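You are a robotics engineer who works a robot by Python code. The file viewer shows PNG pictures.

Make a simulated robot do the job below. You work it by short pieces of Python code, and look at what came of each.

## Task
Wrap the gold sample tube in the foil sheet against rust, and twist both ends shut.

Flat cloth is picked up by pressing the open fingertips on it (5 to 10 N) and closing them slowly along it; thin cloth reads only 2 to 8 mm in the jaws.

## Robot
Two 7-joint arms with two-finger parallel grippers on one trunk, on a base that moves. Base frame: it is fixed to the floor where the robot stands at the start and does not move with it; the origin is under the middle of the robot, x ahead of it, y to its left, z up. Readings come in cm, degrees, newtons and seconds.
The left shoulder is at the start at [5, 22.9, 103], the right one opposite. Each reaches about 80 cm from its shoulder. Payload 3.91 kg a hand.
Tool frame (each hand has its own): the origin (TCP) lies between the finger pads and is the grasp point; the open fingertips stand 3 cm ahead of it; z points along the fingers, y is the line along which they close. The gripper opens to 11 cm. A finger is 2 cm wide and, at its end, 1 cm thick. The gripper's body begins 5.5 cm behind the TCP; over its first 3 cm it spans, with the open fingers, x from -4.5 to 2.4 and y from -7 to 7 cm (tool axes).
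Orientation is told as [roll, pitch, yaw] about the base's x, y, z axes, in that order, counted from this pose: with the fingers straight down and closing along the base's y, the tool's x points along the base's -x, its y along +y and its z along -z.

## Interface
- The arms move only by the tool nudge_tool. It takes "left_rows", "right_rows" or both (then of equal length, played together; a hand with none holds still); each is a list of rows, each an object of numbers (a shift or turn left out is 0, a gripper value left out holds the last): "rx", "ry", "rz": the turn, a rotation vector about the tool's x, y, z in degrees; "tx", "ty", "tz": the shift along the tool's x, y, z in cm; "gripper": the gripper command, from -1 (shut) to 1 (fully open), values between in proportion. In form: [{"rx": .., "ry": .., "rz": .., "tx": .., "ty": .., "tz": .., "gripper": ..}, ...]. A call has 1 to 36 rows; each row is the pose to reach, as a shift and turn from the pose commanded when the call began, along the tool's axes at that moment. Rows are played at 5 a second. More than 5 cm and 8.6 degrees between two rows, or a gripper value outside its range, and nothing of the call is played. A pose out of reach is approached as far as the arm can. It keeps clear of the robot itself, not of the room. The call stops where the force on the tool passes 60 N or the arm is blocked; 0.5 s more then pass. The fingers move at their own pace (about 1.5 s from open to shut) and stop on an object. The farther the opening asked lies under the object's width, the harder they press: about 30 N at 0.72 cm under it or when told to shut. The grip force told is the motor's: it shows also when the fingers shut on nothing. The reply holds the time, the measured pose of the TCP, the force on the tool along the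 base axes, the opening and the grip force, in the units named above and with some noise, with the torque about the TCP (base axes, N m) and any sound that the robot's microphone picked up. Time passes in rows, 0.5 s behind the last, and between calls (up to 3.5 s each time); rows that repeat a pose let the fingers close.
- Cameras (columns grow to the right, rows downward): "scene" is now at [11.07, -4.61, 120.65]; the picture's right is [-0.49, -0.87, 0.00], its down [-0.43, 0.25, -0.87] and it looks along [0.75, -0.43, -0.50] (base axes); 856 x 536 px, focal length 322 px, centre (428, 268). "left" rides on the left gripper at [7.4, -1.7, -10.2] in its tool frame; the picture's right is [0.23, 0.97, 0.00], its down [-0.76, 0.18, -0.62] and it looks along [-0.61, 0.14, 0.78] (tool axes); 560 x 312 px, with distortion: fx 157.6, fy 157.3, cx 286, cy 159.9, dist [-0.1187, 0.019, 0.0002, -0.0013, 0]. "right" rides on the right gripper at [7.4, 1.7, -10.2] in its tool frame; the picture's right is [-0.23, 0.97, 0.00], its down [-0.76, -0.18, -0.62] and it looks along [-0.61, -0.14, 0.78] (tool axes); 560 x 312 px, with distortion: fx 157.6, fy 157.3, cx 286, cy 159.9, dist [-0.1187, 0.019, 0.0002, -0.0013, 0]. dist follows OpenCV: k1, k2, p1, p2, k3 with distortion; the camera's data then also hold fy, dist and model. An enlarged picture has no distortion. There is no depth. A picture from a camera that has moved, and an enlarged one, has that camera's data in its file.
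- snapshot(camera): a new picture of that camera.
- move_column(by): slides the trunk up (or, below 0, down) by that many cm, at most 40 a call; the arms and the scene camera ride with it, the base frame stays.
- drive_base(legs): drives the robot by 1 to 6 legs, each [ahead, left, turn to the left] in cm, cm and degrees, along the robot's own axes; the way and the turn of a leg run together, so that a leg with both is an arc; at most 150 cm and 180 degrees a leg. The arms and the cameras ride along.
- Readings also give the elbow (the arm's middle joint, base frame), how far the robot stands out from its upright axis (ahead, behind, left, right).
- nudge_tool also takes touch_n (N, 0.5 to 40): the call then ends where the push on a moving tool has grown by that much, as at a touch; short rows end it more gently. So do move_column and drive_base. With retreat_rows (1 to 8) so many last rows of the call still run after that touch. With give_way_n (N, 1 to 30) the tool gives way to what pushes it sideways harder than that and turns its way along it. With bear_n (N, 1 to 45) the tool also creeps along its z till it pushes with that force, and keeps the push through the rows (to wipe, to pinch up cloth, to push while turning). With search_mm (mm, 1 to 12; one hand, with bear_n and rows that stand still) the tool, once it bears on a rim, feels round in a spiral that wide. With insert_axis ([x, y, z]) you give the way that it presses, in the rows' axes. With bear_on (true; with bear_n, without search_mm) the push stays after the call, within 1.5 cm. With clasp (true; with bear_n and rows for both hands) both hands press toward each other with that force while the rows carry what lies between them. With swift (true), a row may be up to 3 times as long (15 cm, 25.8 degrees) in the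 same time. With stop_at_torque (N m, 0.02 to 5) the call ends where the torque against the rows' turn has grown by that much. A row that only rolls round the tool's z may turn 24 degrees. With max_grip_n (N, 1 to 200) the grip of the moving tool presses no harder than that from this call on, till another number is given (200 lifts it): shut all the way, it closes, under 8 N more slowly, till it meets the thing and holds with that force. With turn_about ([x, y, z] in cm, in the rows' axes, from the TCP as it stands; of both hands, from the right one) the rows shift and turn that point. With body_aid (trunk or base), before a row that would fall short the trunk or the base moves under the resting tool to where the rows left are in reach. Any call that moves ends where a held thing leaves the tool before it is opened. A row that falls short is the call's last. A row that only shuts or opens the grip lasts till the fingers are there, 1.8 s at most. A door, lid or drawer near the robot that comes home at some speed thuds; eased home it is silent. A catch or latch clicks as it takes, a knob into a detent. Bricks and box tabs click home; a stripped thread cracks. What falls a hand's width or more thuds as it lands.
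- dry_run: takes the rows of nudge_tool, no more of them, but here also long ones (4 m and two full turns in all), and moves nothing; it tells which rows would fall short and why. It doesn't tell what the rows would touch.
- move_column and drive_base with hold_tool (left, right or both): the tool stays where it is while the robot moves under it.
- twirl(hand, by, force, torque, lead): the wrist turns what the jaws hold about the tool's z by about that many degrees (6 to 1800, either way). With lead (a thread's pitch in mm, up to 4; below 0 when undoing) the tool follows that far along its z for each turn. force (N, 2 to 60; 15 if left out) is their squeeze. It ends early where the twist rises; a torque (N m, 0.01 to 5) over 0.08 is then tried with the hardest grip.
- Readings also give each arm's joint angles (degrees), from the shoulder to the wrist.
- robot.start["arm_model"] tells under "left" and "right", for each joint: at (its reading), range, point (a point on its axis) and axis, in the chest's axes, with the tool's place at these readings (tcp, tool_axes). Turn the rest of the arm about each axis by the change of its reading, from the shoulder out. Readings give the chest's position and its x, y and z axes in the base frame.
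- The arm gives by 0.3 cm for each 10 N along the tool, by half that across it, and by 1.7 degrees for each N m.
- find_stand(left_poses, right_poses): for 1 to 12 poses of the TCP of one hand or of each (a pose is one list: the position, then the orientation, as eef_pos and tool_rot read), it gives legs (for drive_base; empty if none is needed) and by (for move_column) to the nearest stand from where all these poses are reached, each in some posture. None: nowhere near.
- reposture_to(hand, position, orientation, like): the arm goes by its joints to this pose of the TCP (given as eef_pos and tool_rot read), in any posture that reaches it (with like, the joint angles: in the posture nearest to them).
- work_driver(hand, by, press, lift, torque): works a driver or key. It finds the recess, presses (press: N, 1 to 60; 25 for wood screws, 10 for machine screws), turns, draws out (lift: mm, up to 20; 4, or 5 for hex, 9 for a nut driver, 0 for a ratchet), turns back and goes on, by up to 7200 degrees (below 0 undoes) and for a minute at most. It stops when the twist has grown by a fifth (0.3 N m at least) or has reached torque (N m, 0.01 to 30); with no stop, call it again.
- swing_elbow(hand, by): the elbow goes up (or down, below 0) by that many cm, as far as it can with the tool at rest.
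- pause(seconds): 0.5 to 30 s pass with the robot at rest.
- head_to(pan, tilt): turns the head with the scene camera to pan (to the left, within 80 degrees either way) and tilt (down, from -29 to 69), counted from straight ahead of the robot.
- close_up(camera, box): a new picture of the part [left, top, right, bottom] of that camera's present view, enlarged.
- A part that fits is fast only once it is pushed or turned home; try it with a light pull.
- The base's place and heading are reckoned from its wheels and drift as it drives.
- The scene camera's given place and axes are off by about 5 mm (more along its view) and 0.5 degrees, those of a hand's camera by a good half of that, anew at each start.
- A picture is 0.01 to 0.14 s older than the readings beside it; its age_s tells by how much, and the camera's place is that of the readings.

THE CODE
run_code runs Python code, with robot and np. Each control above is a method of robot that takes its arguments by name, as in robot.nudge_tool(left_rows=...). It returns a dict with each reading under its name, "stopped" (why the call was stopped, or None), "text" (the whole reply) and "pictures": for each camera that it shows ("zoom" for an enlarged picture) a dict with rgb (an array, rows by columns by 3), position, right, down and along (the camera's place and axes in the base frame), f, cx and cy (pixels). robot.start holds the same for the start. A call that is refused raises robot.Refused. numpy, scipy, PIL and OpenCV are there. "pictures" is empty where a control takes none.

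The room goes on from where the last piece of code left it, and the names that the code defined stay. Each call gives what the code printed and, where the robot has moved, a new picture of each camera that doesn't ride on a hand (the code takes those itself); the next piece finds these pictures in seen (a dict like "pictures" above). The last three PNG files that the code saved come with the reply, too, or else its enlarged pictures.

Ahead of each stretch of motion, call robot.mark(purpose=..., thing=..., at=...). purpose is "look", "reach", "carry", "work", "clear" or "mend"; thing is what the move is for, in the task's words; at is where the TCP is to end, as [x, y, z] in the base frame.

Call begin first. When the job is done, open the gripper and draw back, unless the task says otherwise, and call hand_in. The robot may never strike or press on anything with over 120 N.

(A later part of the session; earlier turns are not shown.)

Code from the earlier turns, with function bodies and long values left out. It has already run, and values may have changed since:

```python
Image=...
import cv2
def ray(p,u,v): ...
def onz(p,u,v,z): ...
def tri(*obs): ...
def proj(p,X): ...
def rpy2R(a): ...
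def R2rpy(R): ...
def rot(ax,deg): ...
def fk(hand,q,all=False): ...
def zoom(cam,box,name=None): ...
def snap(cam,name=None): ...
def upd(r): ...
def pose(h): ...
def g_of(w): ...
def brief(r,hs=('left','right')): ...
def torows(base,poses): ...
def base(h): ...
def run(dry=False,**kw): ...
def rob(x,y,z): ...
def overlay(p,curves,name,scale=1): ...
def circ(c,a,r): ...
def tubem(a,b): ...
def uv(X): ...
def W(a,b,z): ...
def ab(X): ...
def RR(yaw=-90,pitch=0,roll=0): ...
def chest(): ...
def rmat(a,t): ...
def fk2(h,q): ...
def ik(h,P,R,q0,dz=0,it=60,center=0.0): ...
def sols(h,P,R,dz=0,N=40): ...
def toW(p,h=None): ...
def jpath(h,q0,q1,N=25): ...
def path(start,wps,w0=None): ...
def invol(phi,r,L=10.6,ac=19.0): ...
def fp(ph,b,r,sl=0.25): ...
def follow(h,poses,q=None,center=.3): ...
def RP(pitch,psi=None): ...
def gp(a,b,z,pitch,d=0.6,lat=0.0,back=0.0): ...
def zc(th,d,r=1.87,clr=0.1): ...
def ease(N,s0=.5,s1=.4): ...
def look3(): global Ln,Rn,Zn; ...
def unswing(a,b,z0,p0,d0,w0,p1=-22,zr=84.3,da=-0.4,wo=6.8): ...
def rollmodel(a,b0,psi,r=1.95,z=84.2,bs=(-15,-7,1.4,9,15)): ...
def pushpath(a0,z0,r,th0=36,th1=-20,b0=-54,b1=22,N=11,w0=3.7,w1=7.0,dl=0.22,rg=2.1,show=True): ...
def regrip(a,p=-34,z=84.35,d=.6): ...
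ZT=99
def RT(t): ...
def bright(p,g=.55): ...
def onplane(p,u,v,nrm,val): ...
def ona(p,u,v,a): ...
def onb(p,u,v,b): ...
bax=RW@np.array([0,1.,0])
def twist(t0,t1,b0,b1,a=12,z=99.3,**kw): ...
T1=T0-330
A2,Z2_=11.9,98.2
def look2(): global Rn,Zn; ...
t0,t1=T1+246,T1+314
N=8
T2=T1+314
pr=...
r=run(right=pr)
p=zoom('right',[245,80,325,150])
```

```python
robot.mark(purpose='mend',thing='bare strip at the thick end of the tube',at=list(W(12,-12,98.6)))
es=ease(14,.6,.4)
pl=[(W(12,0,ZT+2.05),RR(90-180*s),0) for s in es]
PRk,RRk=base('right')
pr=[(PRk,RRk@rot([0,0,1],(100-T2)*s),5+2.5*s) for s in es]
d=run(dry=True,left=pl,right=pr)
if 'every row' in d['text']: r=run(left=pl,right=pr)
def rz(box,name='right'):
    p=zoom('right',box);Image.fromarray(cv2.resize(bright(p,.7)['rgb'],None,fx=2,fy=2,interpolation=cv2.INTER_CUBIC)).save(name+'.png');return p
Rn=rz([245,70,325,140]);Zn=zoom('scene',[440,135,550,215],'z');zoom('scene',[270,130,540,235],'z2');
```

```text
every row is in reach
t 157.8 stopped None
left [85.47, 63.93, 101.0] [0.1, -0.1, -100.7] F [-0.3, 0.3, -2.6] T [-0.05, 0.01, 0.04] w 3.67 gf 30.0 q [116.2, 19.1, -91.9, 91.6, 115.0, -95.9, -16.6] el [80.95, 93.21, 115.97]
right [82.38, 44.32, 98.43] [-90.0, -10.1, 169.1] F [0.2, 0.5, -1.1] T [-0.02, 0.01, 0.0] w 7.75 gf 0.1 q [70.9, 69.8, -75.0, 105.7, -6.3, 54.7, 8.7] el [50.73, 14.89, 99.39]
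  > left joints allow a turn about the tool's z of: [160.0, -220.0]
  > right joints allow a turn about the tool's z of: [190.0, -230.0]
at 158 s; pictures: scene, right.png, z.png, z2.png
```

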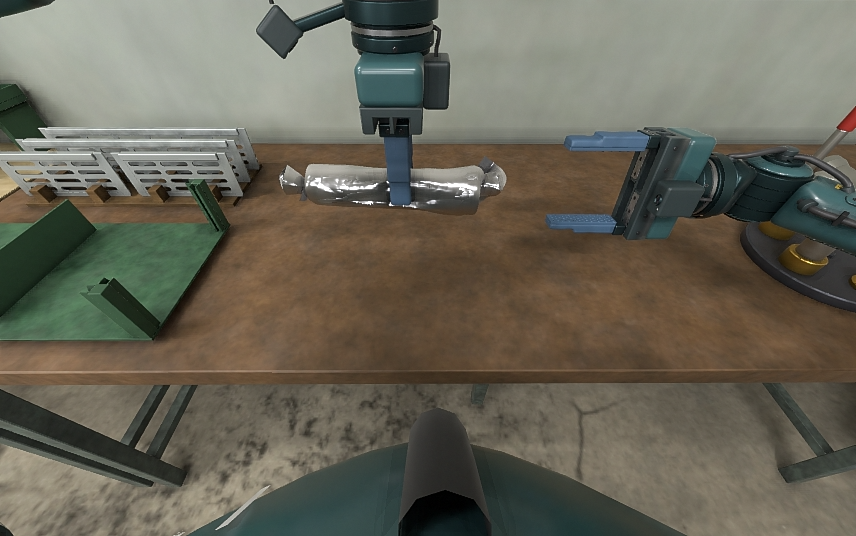

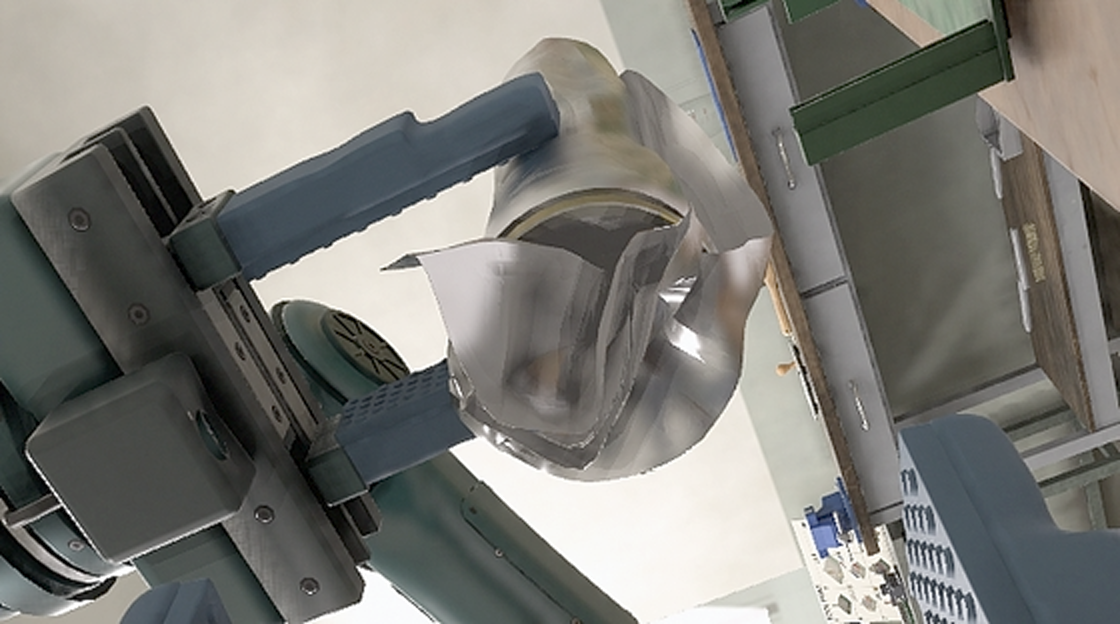

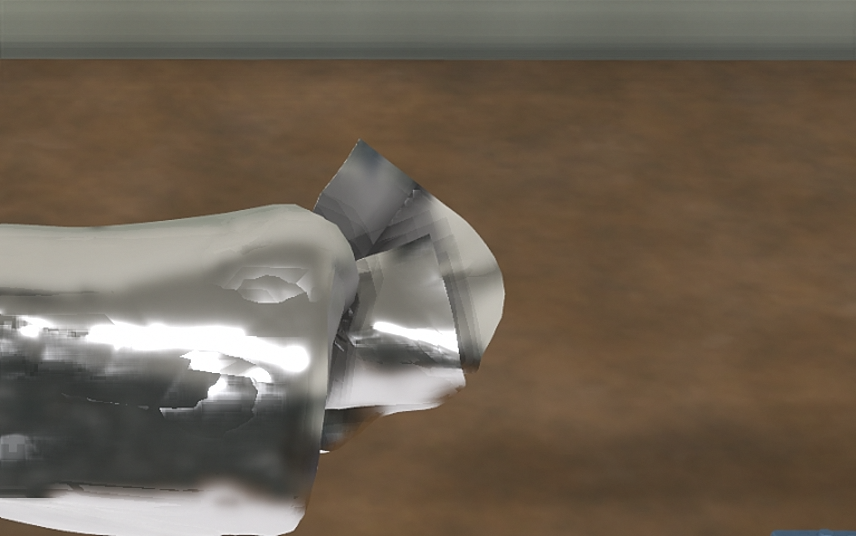

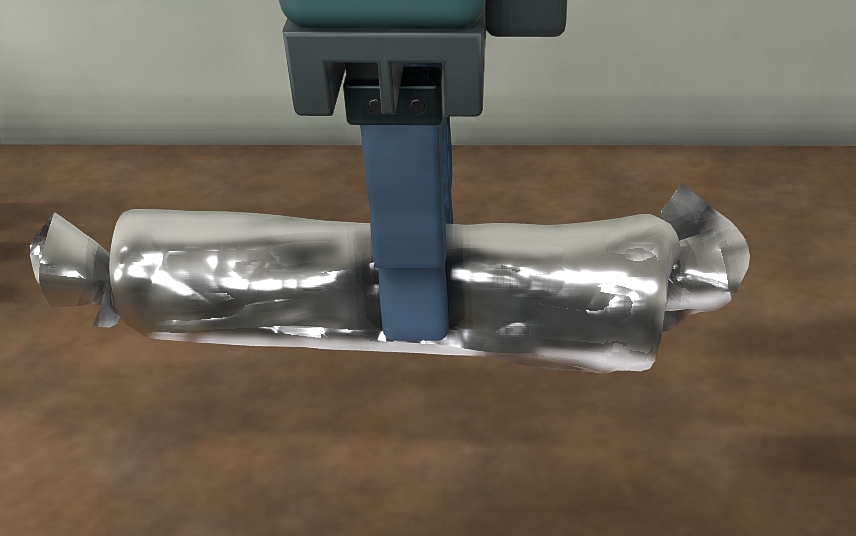

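```python
for nm,a,b in [('top corner',(360,140),(192.5,134)),('apex',(463,372),(292,233)),('low leg',(322,452),(345,105)),('wing end',(415,187),(209,126)),('inner tip',(430,235),(226,178))]:
    x,e=tri((Zn,*a),(Rn,*b));print(nm,ab(x),e)
print('shoulder',ona(Zn,330,330,10.2),ona(Zn,305,510,11.3),ona(Zn,355,255,11.3))
for b_ in(-7.4,-7.7,-8.0): print(b_,[onb(Rn,*q,b_) for q in[(252,118),(300,97.5),(338,110)]])
def fitc(P):
    P=np.array(P)[:,[0,2]];A=np.c_[2*P,np.ones(len(P))];s=np.linalg.lstsq(A,(P**2).sum(1),rcond=None)[0];return s[:2],np.sqrt(s[2]+s[:2]@s[:2])
print(fitc([onb(Rn,*q,-7.7) for q in[(252,118),(272,104),(300,97.5),(322,101),(338,110)]]))
print(ab(pose('left')[0]),ab(pose('right')[0]))
```

```text
top corner [ 15.1  -9.4 100.8] [0.22, 0.22]
apex [ 11.5 -11.   98.8] [0.02, 0.02]
low leg [13.8 -9.2 95.9] [0.16, 0.16]
wing end [ 15.3 -10.5  99.9] [0.14, 0.14]
inner tip [ 13.7 -10.6 100. ] [0.02, 0.02]
shoulder [ 10.2  -8.5 100.4] [11.3 -8.7 96.2] [ 11.3  -8.9 101. ]
-7.4 [array([14.2, -7.4, 99. ]), array([14.2, -7.4, 97.3]), array([13.3, -7.4, 96.3])]
-7.7 [array([14.3, -7.7, 99. ]), array([14.2, -7.7, 97.3]), array([13.4, -7.7, 96.3])]
-8.0 [array([14.4, -8. , 98.9]), array([14.3, -8. , 97.3]), array([13.5, -8. , 96.3])]
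(array([12.2, 98.2]), np.float64(2.2148920466692457))
[ 12.   0. 101.] [ 12.6 -19.8  98.4]
at 158 s; pictures: none, as the robot has not moved
```

```python
A3,Z3_,T3=12.3,98.45,100
pr=path(base('right'),[(5,W(A3,-12.1,Z3_),RT(T3),7.4)],7.5)+[(W(A3,-12.1,Z3_),RT(T3),w) for w in(6,4.7,3.4,2.2,1.1,0,0)]
r=run(right=pr,max_grip_n=200);print('left',r['left_eef_pos'],r['left_ft_force'],r['left_torque'],r['left_gripper_width'])
Rn=rz([240,80,330,155]);Zn=zoom('scene',[440,135,550,215],'z')
```

```text
t 166.7 stopped None
right [83.54, 52.13, 98.41] [-89.9, -10.3, 168.8] F [0.2, 0.3, -0.2] T [0.01, 0.01, -0.02] w 0.26 gf 7.4 q [71.8, 61.0, -76.0, 111.0, -10.3, 40.6, 12.0] el [55.21, 16.52, 98.03]
  > right joints allow a turn about the tool's z of: [200.0, -230.0]
left [85.46, 63.93, 100.99] [-0.1, 0.6, -3.5] [0.0, 0.04, -0.01] 3.67
at 167 s; pictures: scene, right.png, z.png
```

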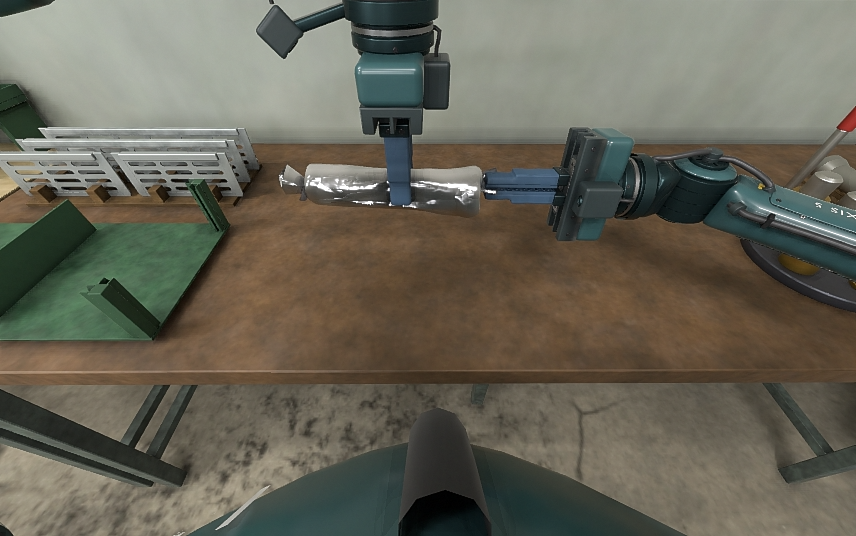

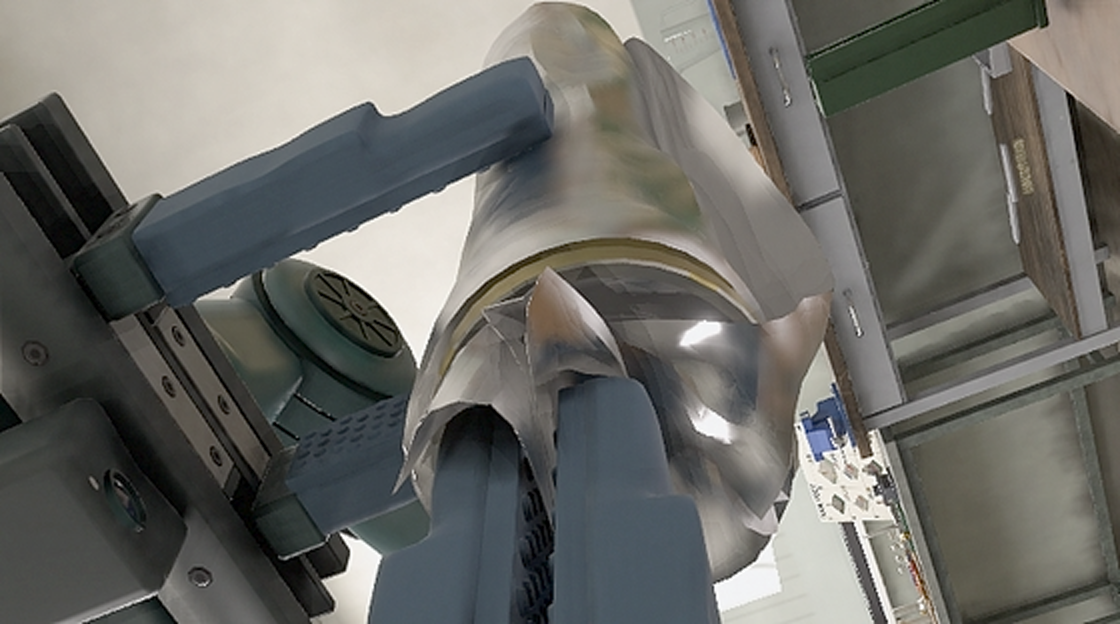

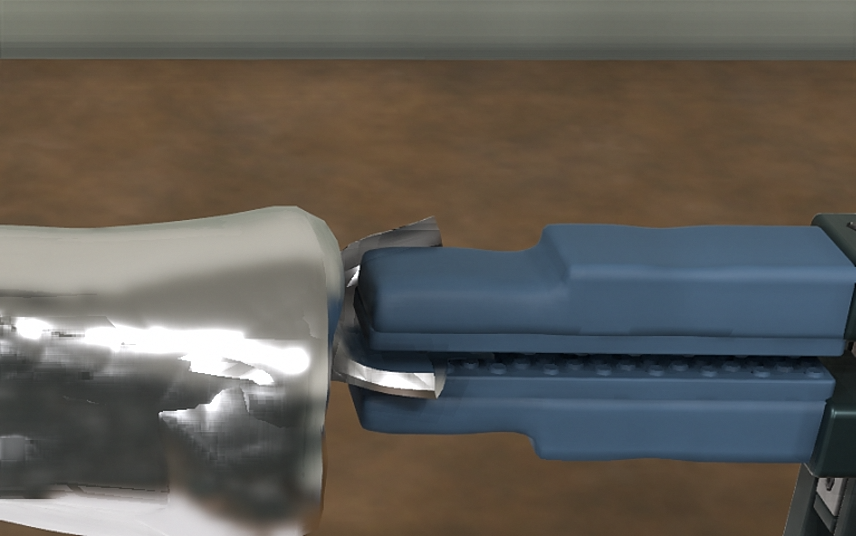

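```python
pr=[(W(A3,b,Z3_),RT(T3),0) for b in(-12.1,-12.1,-12.25,-12.4,-12.55,-12.7,-12.85,-13.0,-13.0,-13.0)]
r=run(right=pr,touch_n=7);print('left',r['left_eef_pos'],r['left_ft_force'],r['left_torque'],r['left_gripper_width'],ab(pose('right')[0]))
Rn=rz([240,80,330,155]);Zn=zoom('scene',[440,135,550,215],'z')
```

```text
t 168.9 stopped None
right [83.51, 51.2, 98.55] [-89.9, -10.3, 168.8] F [0.4, 2.3, 0.4] T [-0.02, -0.01, -0.02] w 0.26 gf 7.4 q [71.5, 62.1, -75.6, 110.7, -10.0, 42.1, 11.9] el [54.47, 16.11, 98.38]
  > right joints allow a turn about the tool's z of: [200.0, -230.0]
left [85.46, 63.9, 101.01] [-0.5, -1.7, -2.4] [-0.12, 0.03, -0.01] 3.67 [ 12.4 -12.9  98.5]
at 169 s; pictures: scene, right.png, z.png
```

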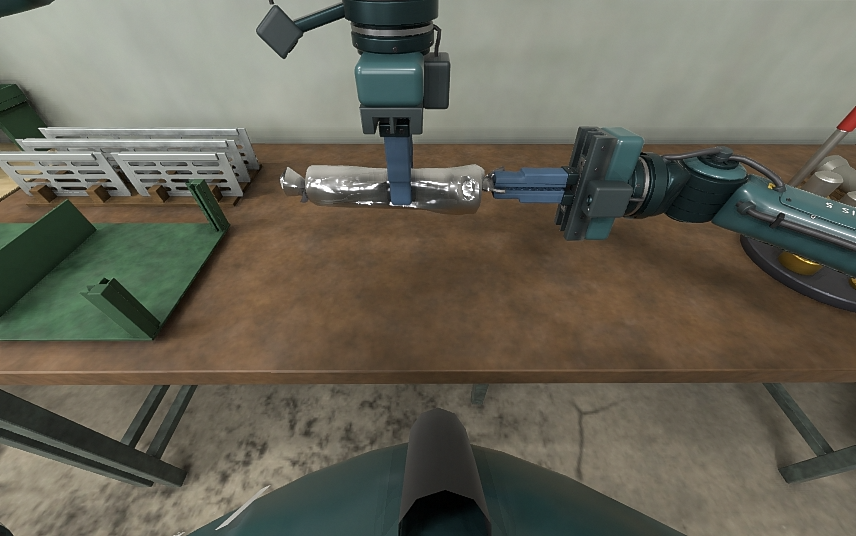

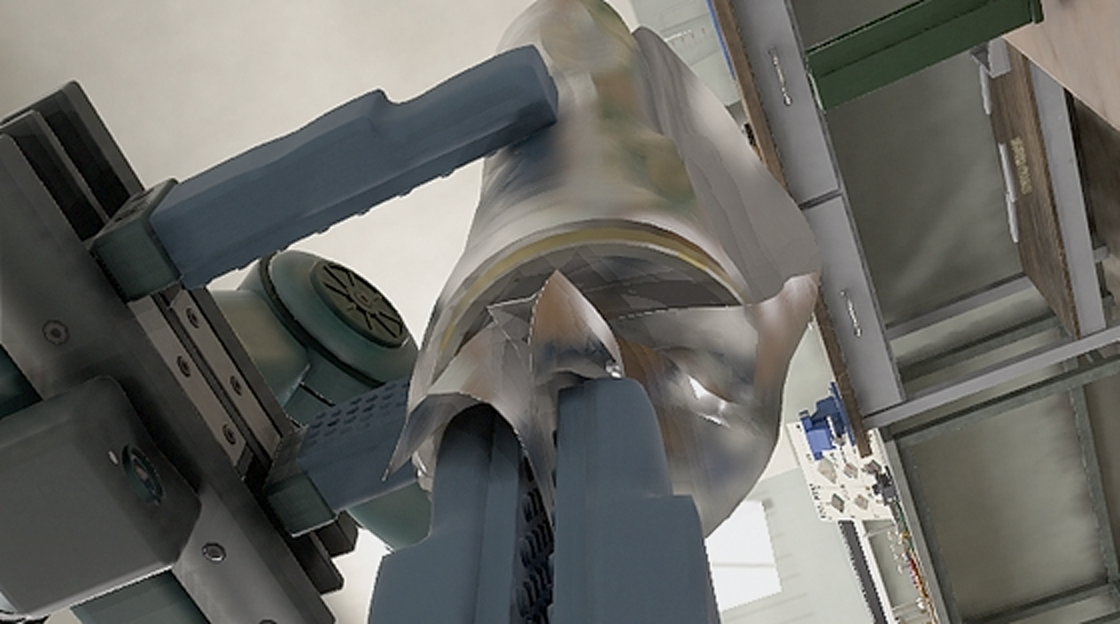

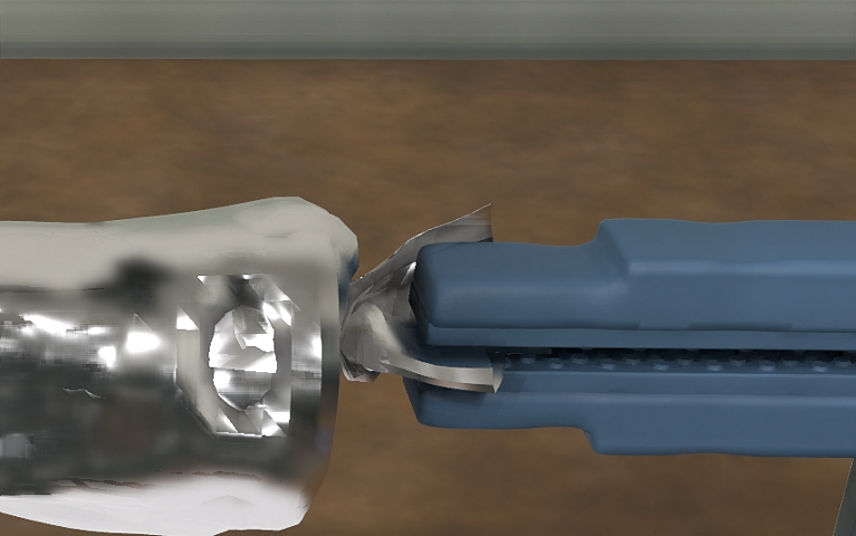

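```python
bs=(-13.0,-13.0,-13.15,-13.3,-13.45,-13.6,-13.75,-13.75,-13.75)
PLk,RLk=base('left')
r=run(left=[(PLk,RLk,0)]*len(bs),right=[(W(A3,b,Z3_),RT(T3),0) for b in bs],max_grip_n=10,touch_n=6)
print(ab(pose('right')[0]))
Rn=rz([240,80,330,155]);Zn=zoom('scene',[440,135,550,215],'z');zoom('scene',[270,130,540,235],'z2');
```

```text
t 170.9 stopped None
left [85.5, 63.79, 101.19] [0.1, -0.1, -100.8] F [-1.8, -2.7, -3.5] T [-0.16, 0.02, -0.02] w 3.69 gf 9.9 q [116.2, 18.9, -91.8, 91.4, 115.1, -95.9, -16.7] el [80.62, 93.08, 115.86]
right [83.3, 50.48, 98.64] [-89.9, -10.2, 168.6] F [1.5, 4.0, 0.3] T [0.0, 0.02, -0.01] w 0.22 gf 9.5 q [71.2, 63.1, -75.2, 110.4, -9.7, 43.2, 11.7] el [54.21, 16.1, 98.31]
  > left joints allow a turn about the tool's z of: [160.0, -220.0]
  > right joints allow a turn about the tool's z of: [200.0, -230.0]
[ 12.4 -13.6  98.6]
at 171 s; pictures: scene, right.png, z.png, z2.png
```

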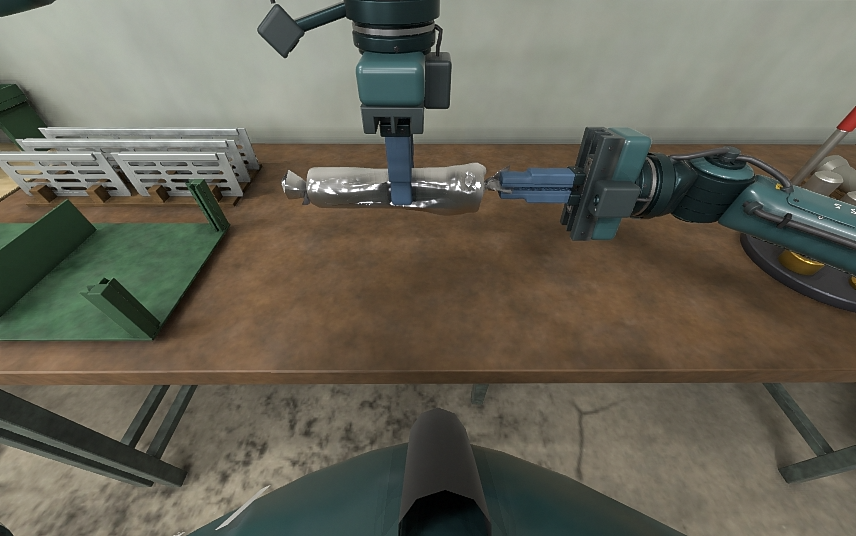

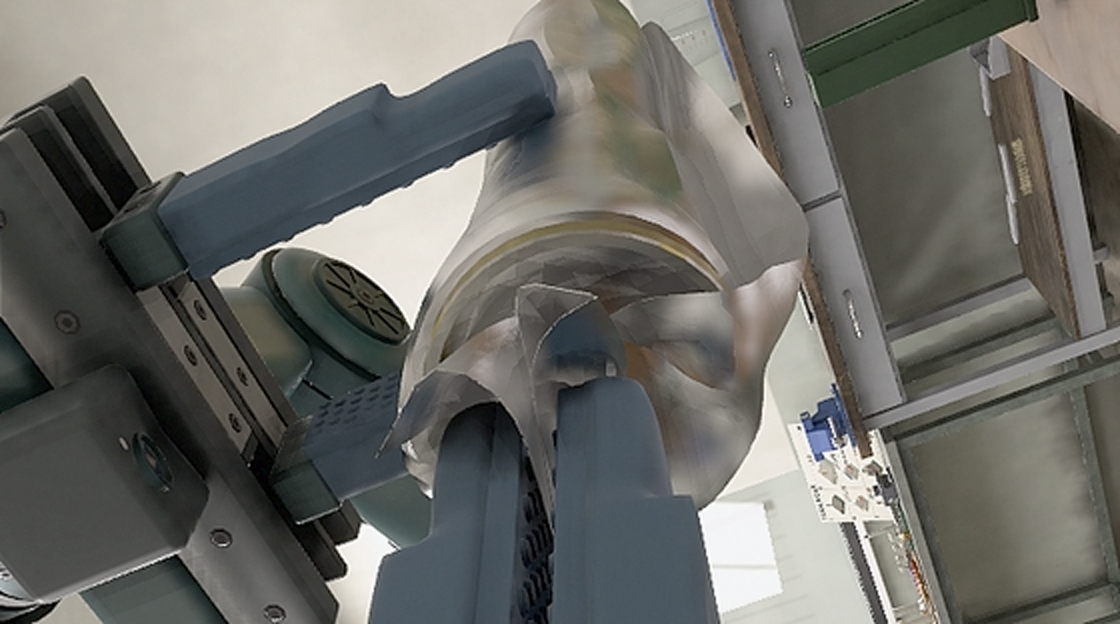

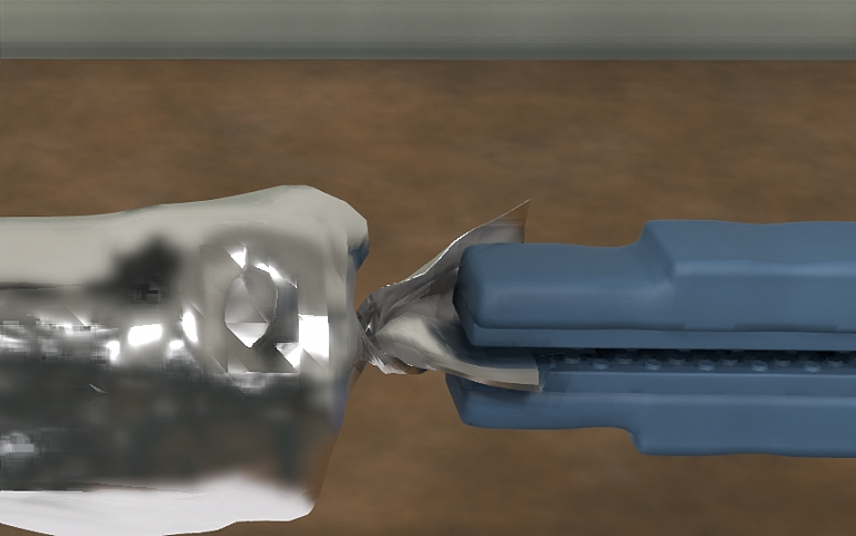

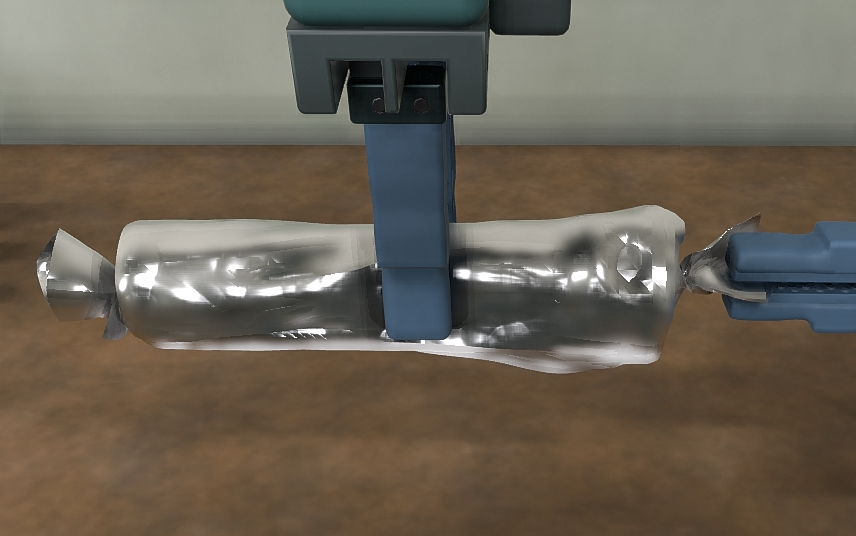

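```python
p0=rz([262,98,312,128],'z2')
bs=(-13.9,-14.05,-14.2,-14.35,-14.35,-14.35)
r=run(right=[(W(A3+.1,b,Z3_),RT(T3),0) for b in bs],touch_n=4);print('left',r['left_eef_pos'],r['left_ft_force'],r['left_torque'],r['left_gripper_width'],ab(pose('right')[0]))
Rn=rz([262,98,312,128]);Zn=zoom('scene',[440,135,550,215],'z');
```

```text
t 172.3 stopped None
right [83.36, 50.0, 98.6] [-90.0, -10.3, 168.8] F [1.7, 5.6, -0.1] T [0.02, 0.04, -0.03] w 0.22 gf 10.4 q [71.2, 63.5, -75.0, 109.8, -9.5, 44.3, 11.7] el [53.84, 16.19, 98.36]
  > right joints allow a turn about the tool's z of: [200.0, -230.0]
left [85.48, 63.8, 101.18] [-0.9, -4.4, -2.9] [-0.19, 0.05, 0.01] 3.69 [ 12.5 -14.1  98.6]
at 172 s; pictures: scene, z2.png, right.png, z.png
```

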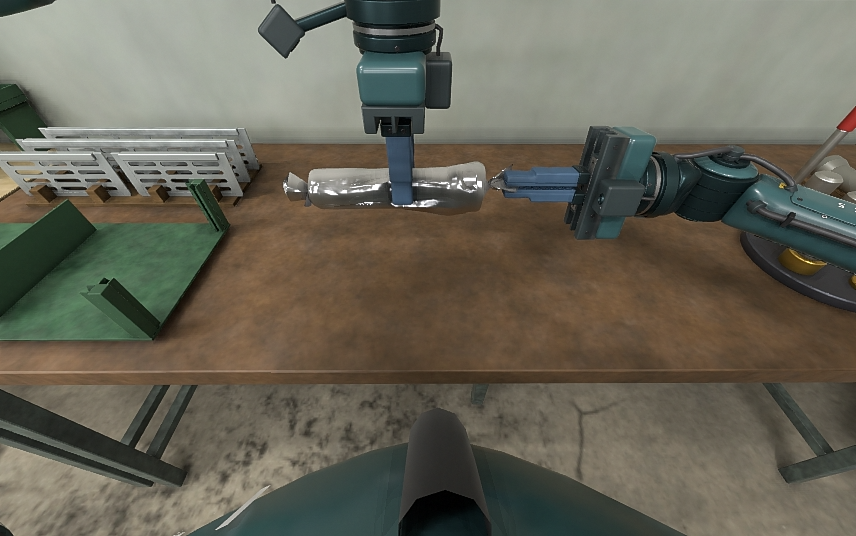

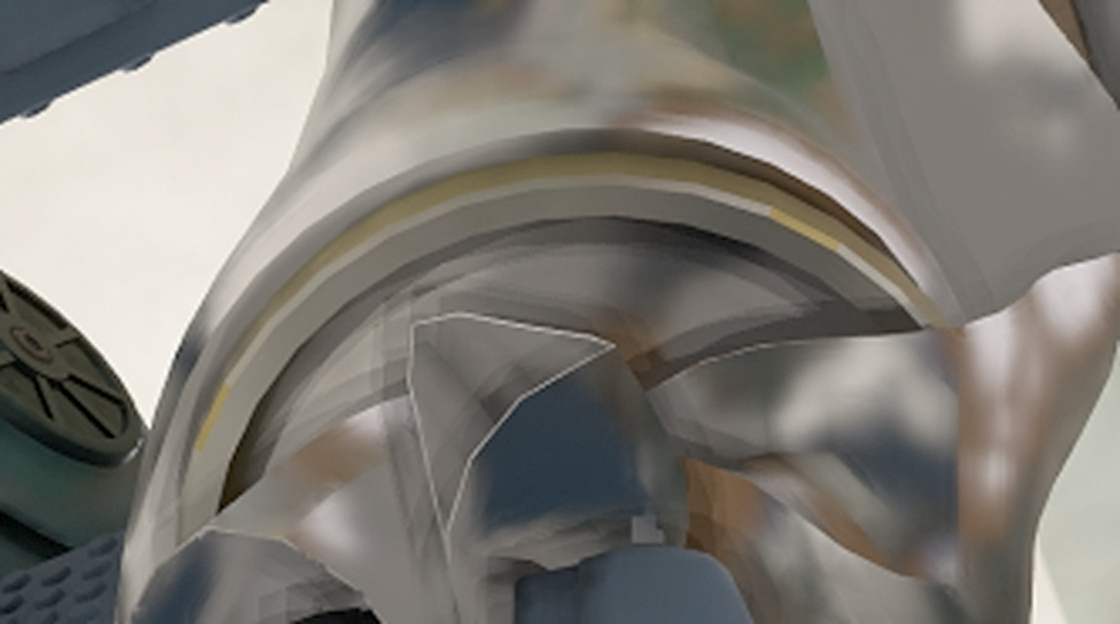

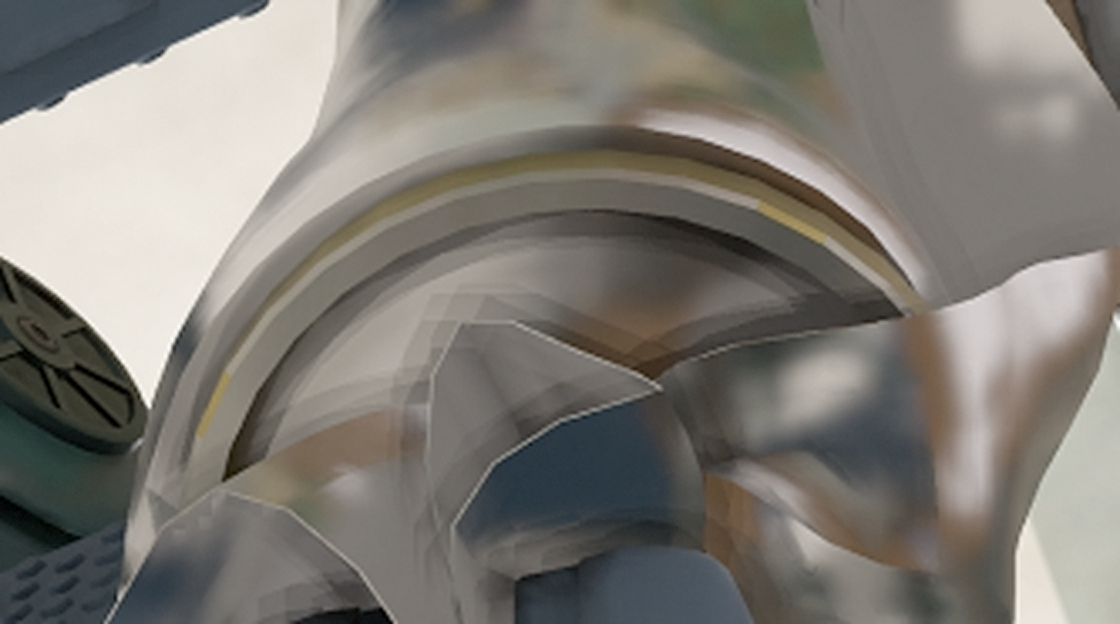

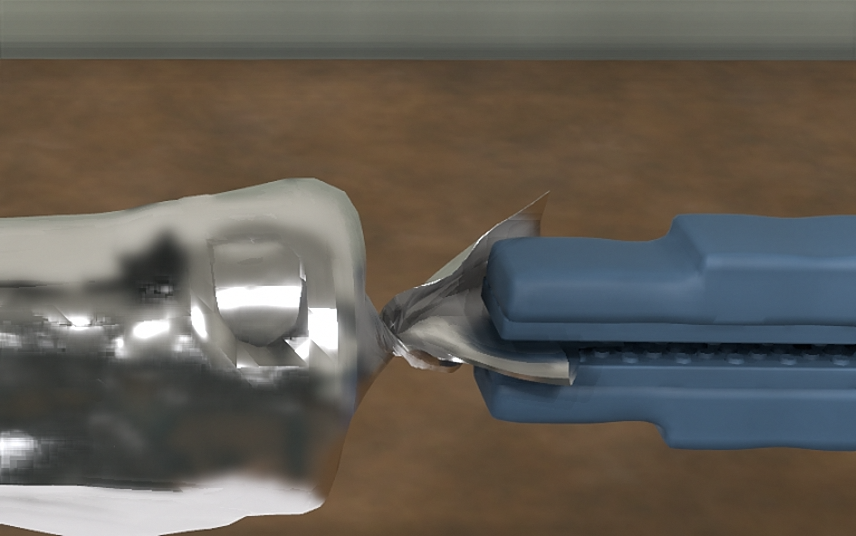

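```python
A3=12.45
r=twist(100,160,-14.35,-14.65,a=A3,z=Z3_);print(ab(pose('right')[0]))
Rn=rz([255,90,320,135]);Zn=zoom('scene',[440,135,550,215],'z');
```

```text
t 174.4 stopped None
right [83.26, 49.76, 98.55] [-89.8, -70.1, 169.0] F [0.3, 5.0, 0.1] T [0.01, -0.01, 0.03] w 0.24 gf 9.8 q [82.7, 64.4, -89.6, 109.5, -0.2, 44.7, 63.2] el [53.86, 15.92, 101.31]
  > right joints allow a turn about the tool's z of: [140.0, -290.0]
left [85.49, 63.84, 101.22] [-0.8, -5.0, -2.5] [-0.16, 0.02, 0.05] 3.69
[ 12.5 -14.3  98.5]
at 174 s; pictures: scene, right.png, z.png
```

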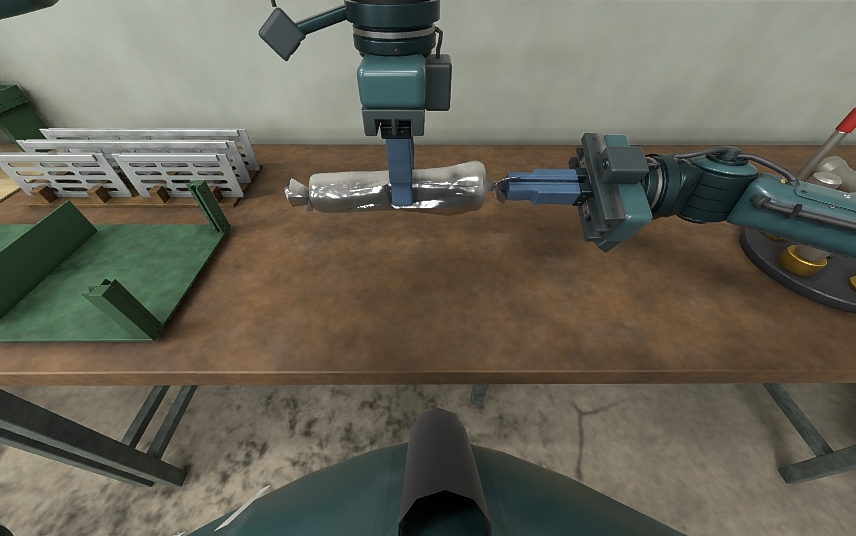

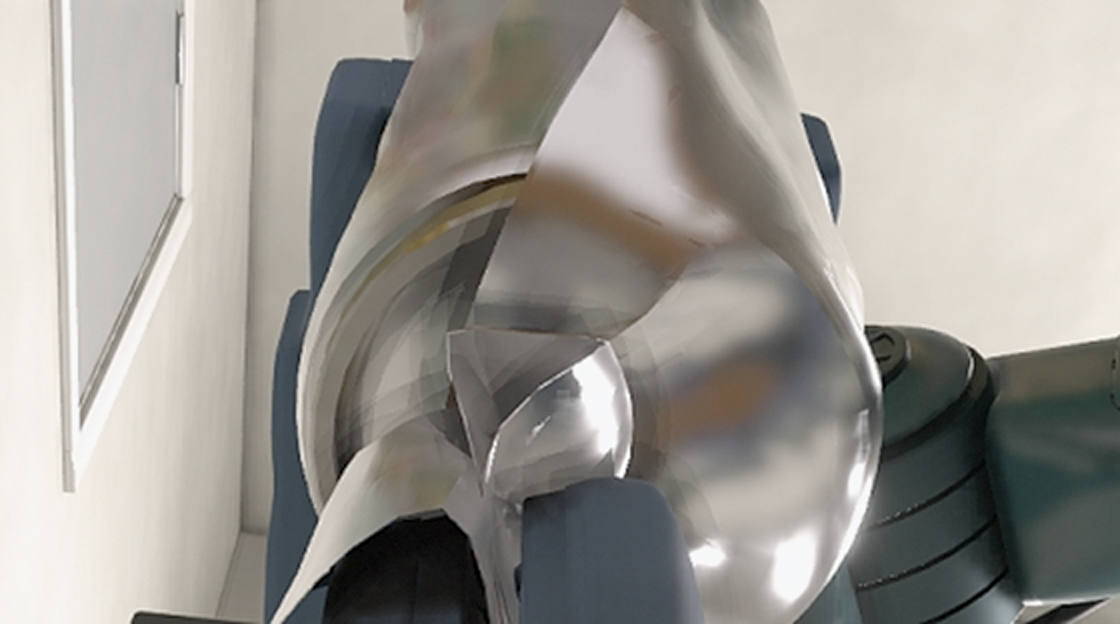

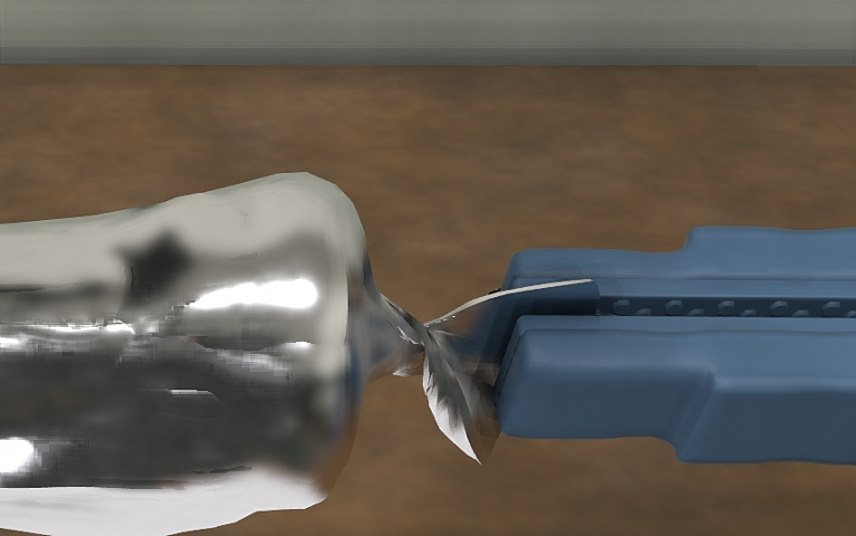

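```python
r=twist(160,262,-14.65,-15.2,a=A3,z=Z3_);print(ab(pose('right')[0]))
Rn=rz([255,90,320,135]);Zn=zoom('scene',[440,135,550,215],'z');zoom('scene',[270,130,540,235],'z2');
```

```text
t 177.2 stopped None
right [83.07, 49.28, 98.47] [90.1, -7.8, -10.8] F [-1.2, 5.9, -0.6] T [-0.02, 0.0, 0.14] w 0.24 gf 8.9 q [101.1, 63.5, -111.8, 109.4, 13.4, 46.5, 154.4] el [54.3, 15.76, 105.33]
  > right joints allow a turn about the tool's z of: [30.0, -360.0]
left [85.58, 63.67, 101.06] [2.4, -5.6, -2.4] [-0.16, -0.01, 0.19] 3.71
[ 12.4 -14.8  98.5]
at 177 s; pictures: scene, right.png, z.png, z2.png
```

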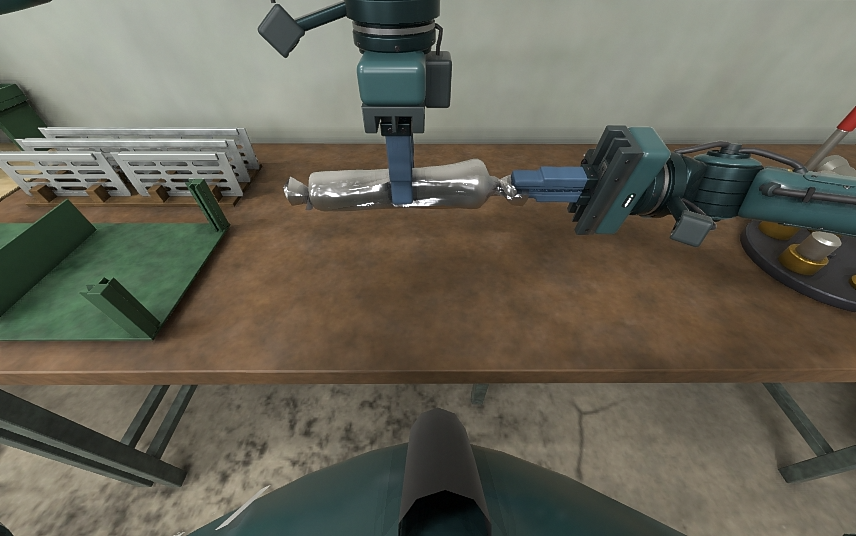

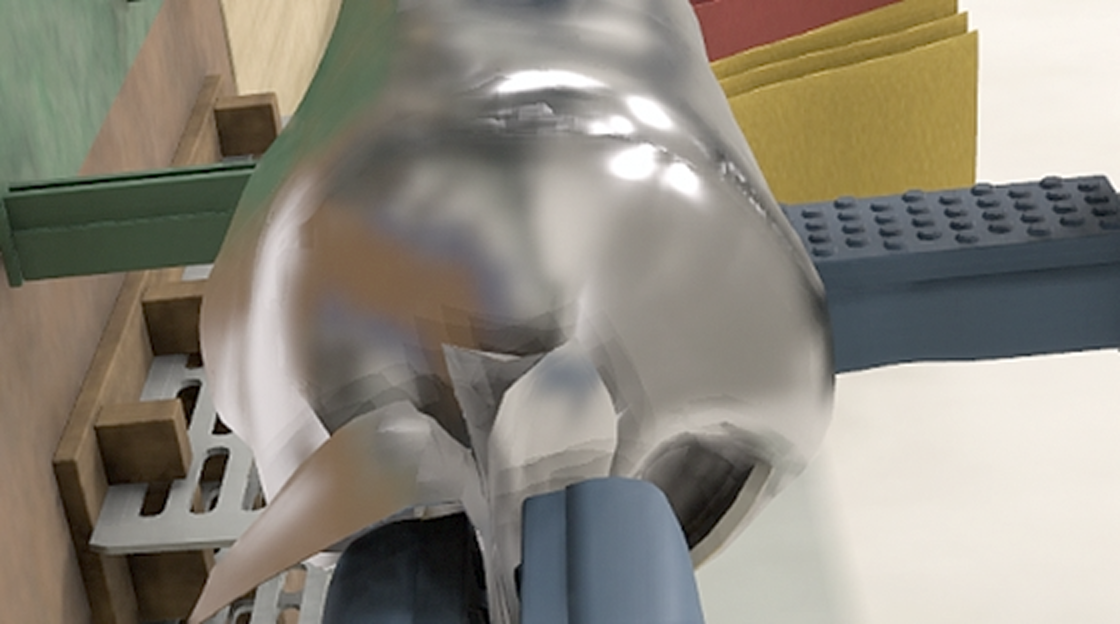

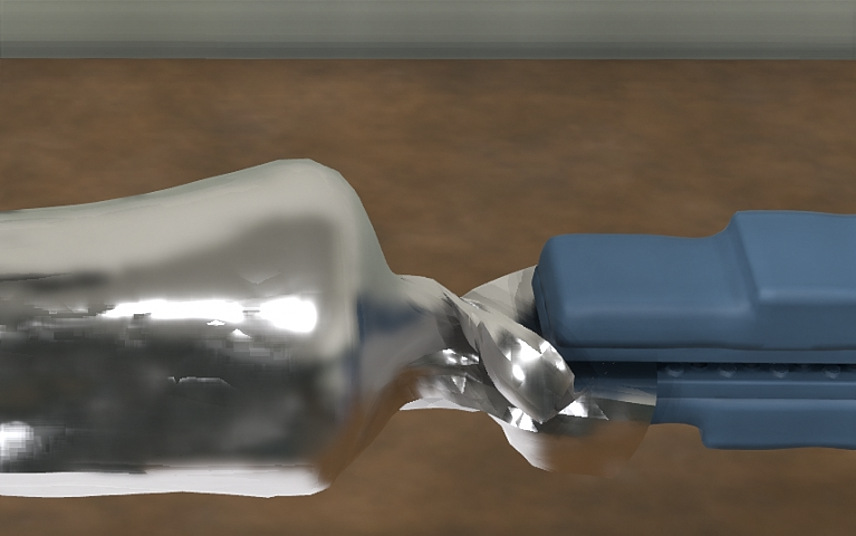

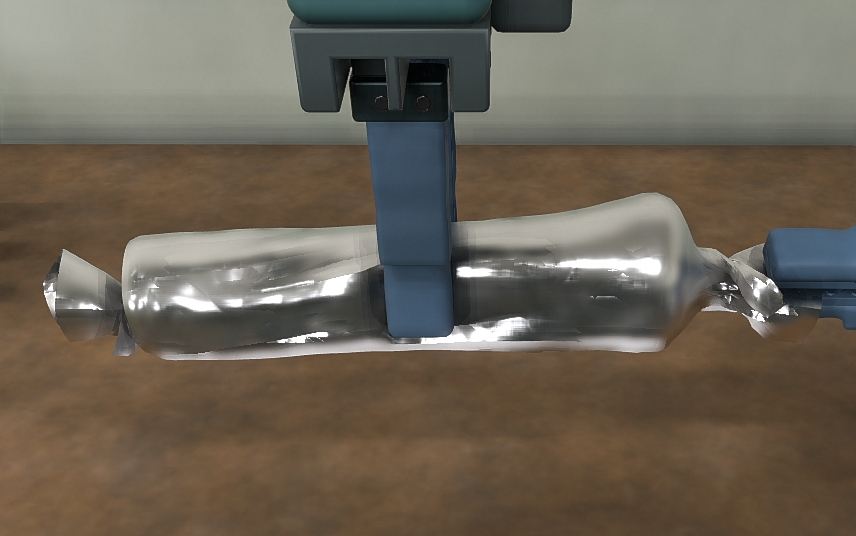

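```python
rz([284,110,314,134],'z');zoom('scene',[470,155,540,215],'z2');
```

```text
at 177 s; pictures: z.png, z2.png
```

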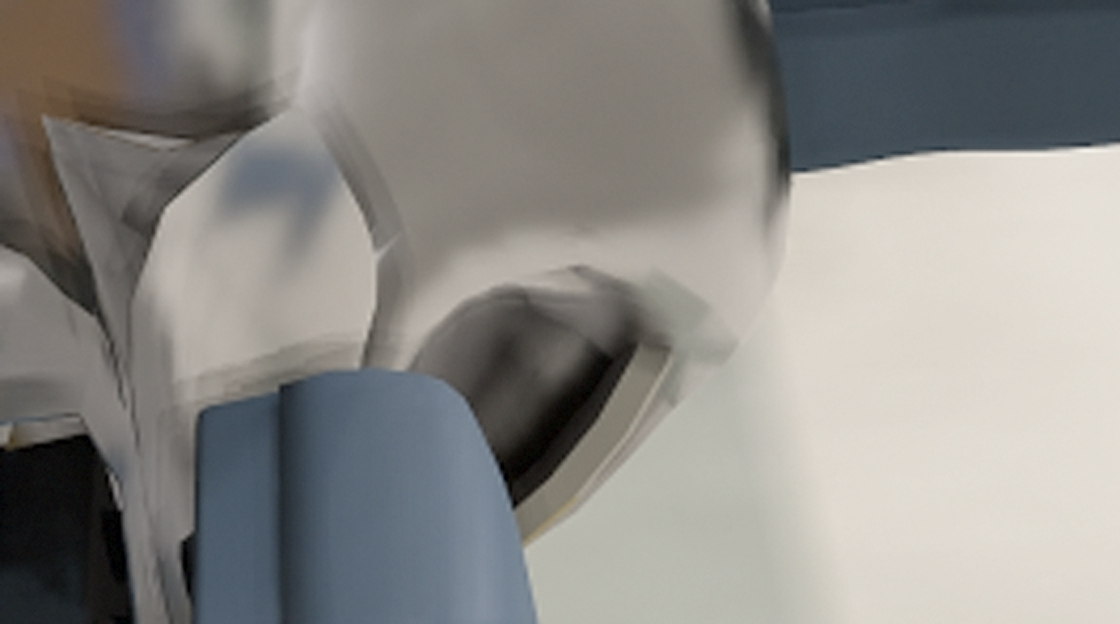

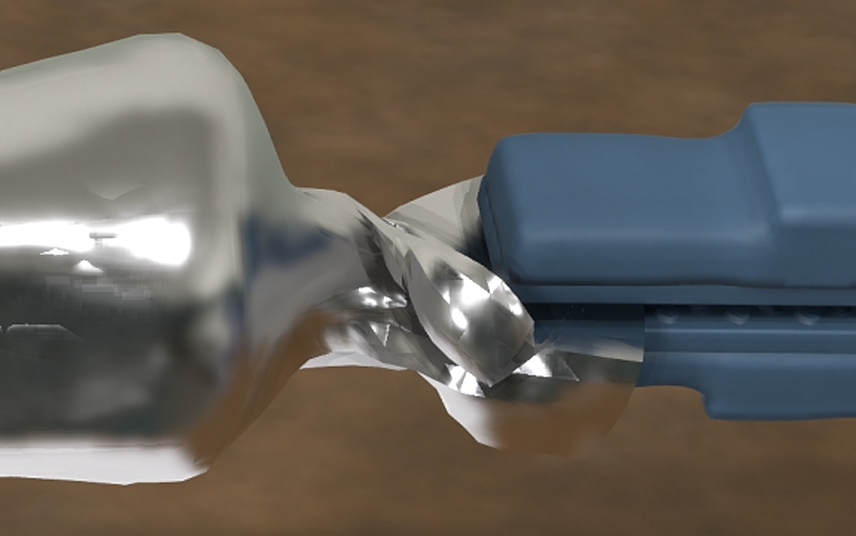

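```python
Zw=zoom('scene',[470,155,540,215]);Rw=zoom('right',[255,90,320,135])
for nm,a,b in [('tip',(487,386),(222.5,172.5)),('tip',(487,386),(300,172)),('side',(533,330),(300,172)),('side',(533,330),(308,215)),('other',(578,380),(222.5,172.5)),('other',(578,380),(250,200)),('corner',(495,447),(97,310))]:
    x,e=tri((Zw,*a),(Rw,*b));print(nm,a,b,ab(x),e)
Pq,Rq=pose('right');tipc=Pq+Rq[:,2]*3
print('fingertip',ab(tipc),proj(Zw,tipc+Rq[:,0]*1+Rq[:,1]*0),proj(Zw,tipc+Rq[:,0]*1+Rq[:,1]*1.1))
print('neck',ona(Zw,400,290,12.4),'shoulder',ona(Zw,170,33,13.7),ona(Zw,205,470,11.1))
g=[[W(12.4,b,98.5) for b in(-8,-9,-10,-11,-12)]]+[[W(12.4,b,98.5)] for b in(-8,-9,-10,-11,-12)]+[circ(W(12.4,-11,98.5),bax,2)]
overlay(Zw,g,'z');overlay(bright(Rw,.7),g,'z2',2)
```

```text
tip (487, 386) (222.5, 172.5) [ 10.2 -12.   98.4] [0.22, 0.22]
tip (487, 386) (300, 172) [ 10.1 -12.   99. ] [0.23, 0.23]
side (533, 330) (300, 172) [ 10.1 -12.3  99.4] [0.14, 0.14]
side (533, 330) (308, 215) [ 10.5 -12.5  99.3] [0.03, 0.03]
other (578, 380) (222.5, 172.5) [  9.9 -13.   98.6] [0.33, 0.33]
other (578, 380) (250, 200) [ 10.1 -13.   98.7] [0.11, 0.11]
corner (495, 447) (97, 310) [ 11.7 -12.7  96.6] [0.2, 0.2]
fingertip [ 12.4 -11.8  98.5] [452.  355.2] [470.5 283.8]
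neck [ 12.4 -11.3  98.6] shoulder [ 13.7  -8.3 101.3] [11.1 -8.9 96.8]
at 177 s; pictures: z.png, z2.png
```

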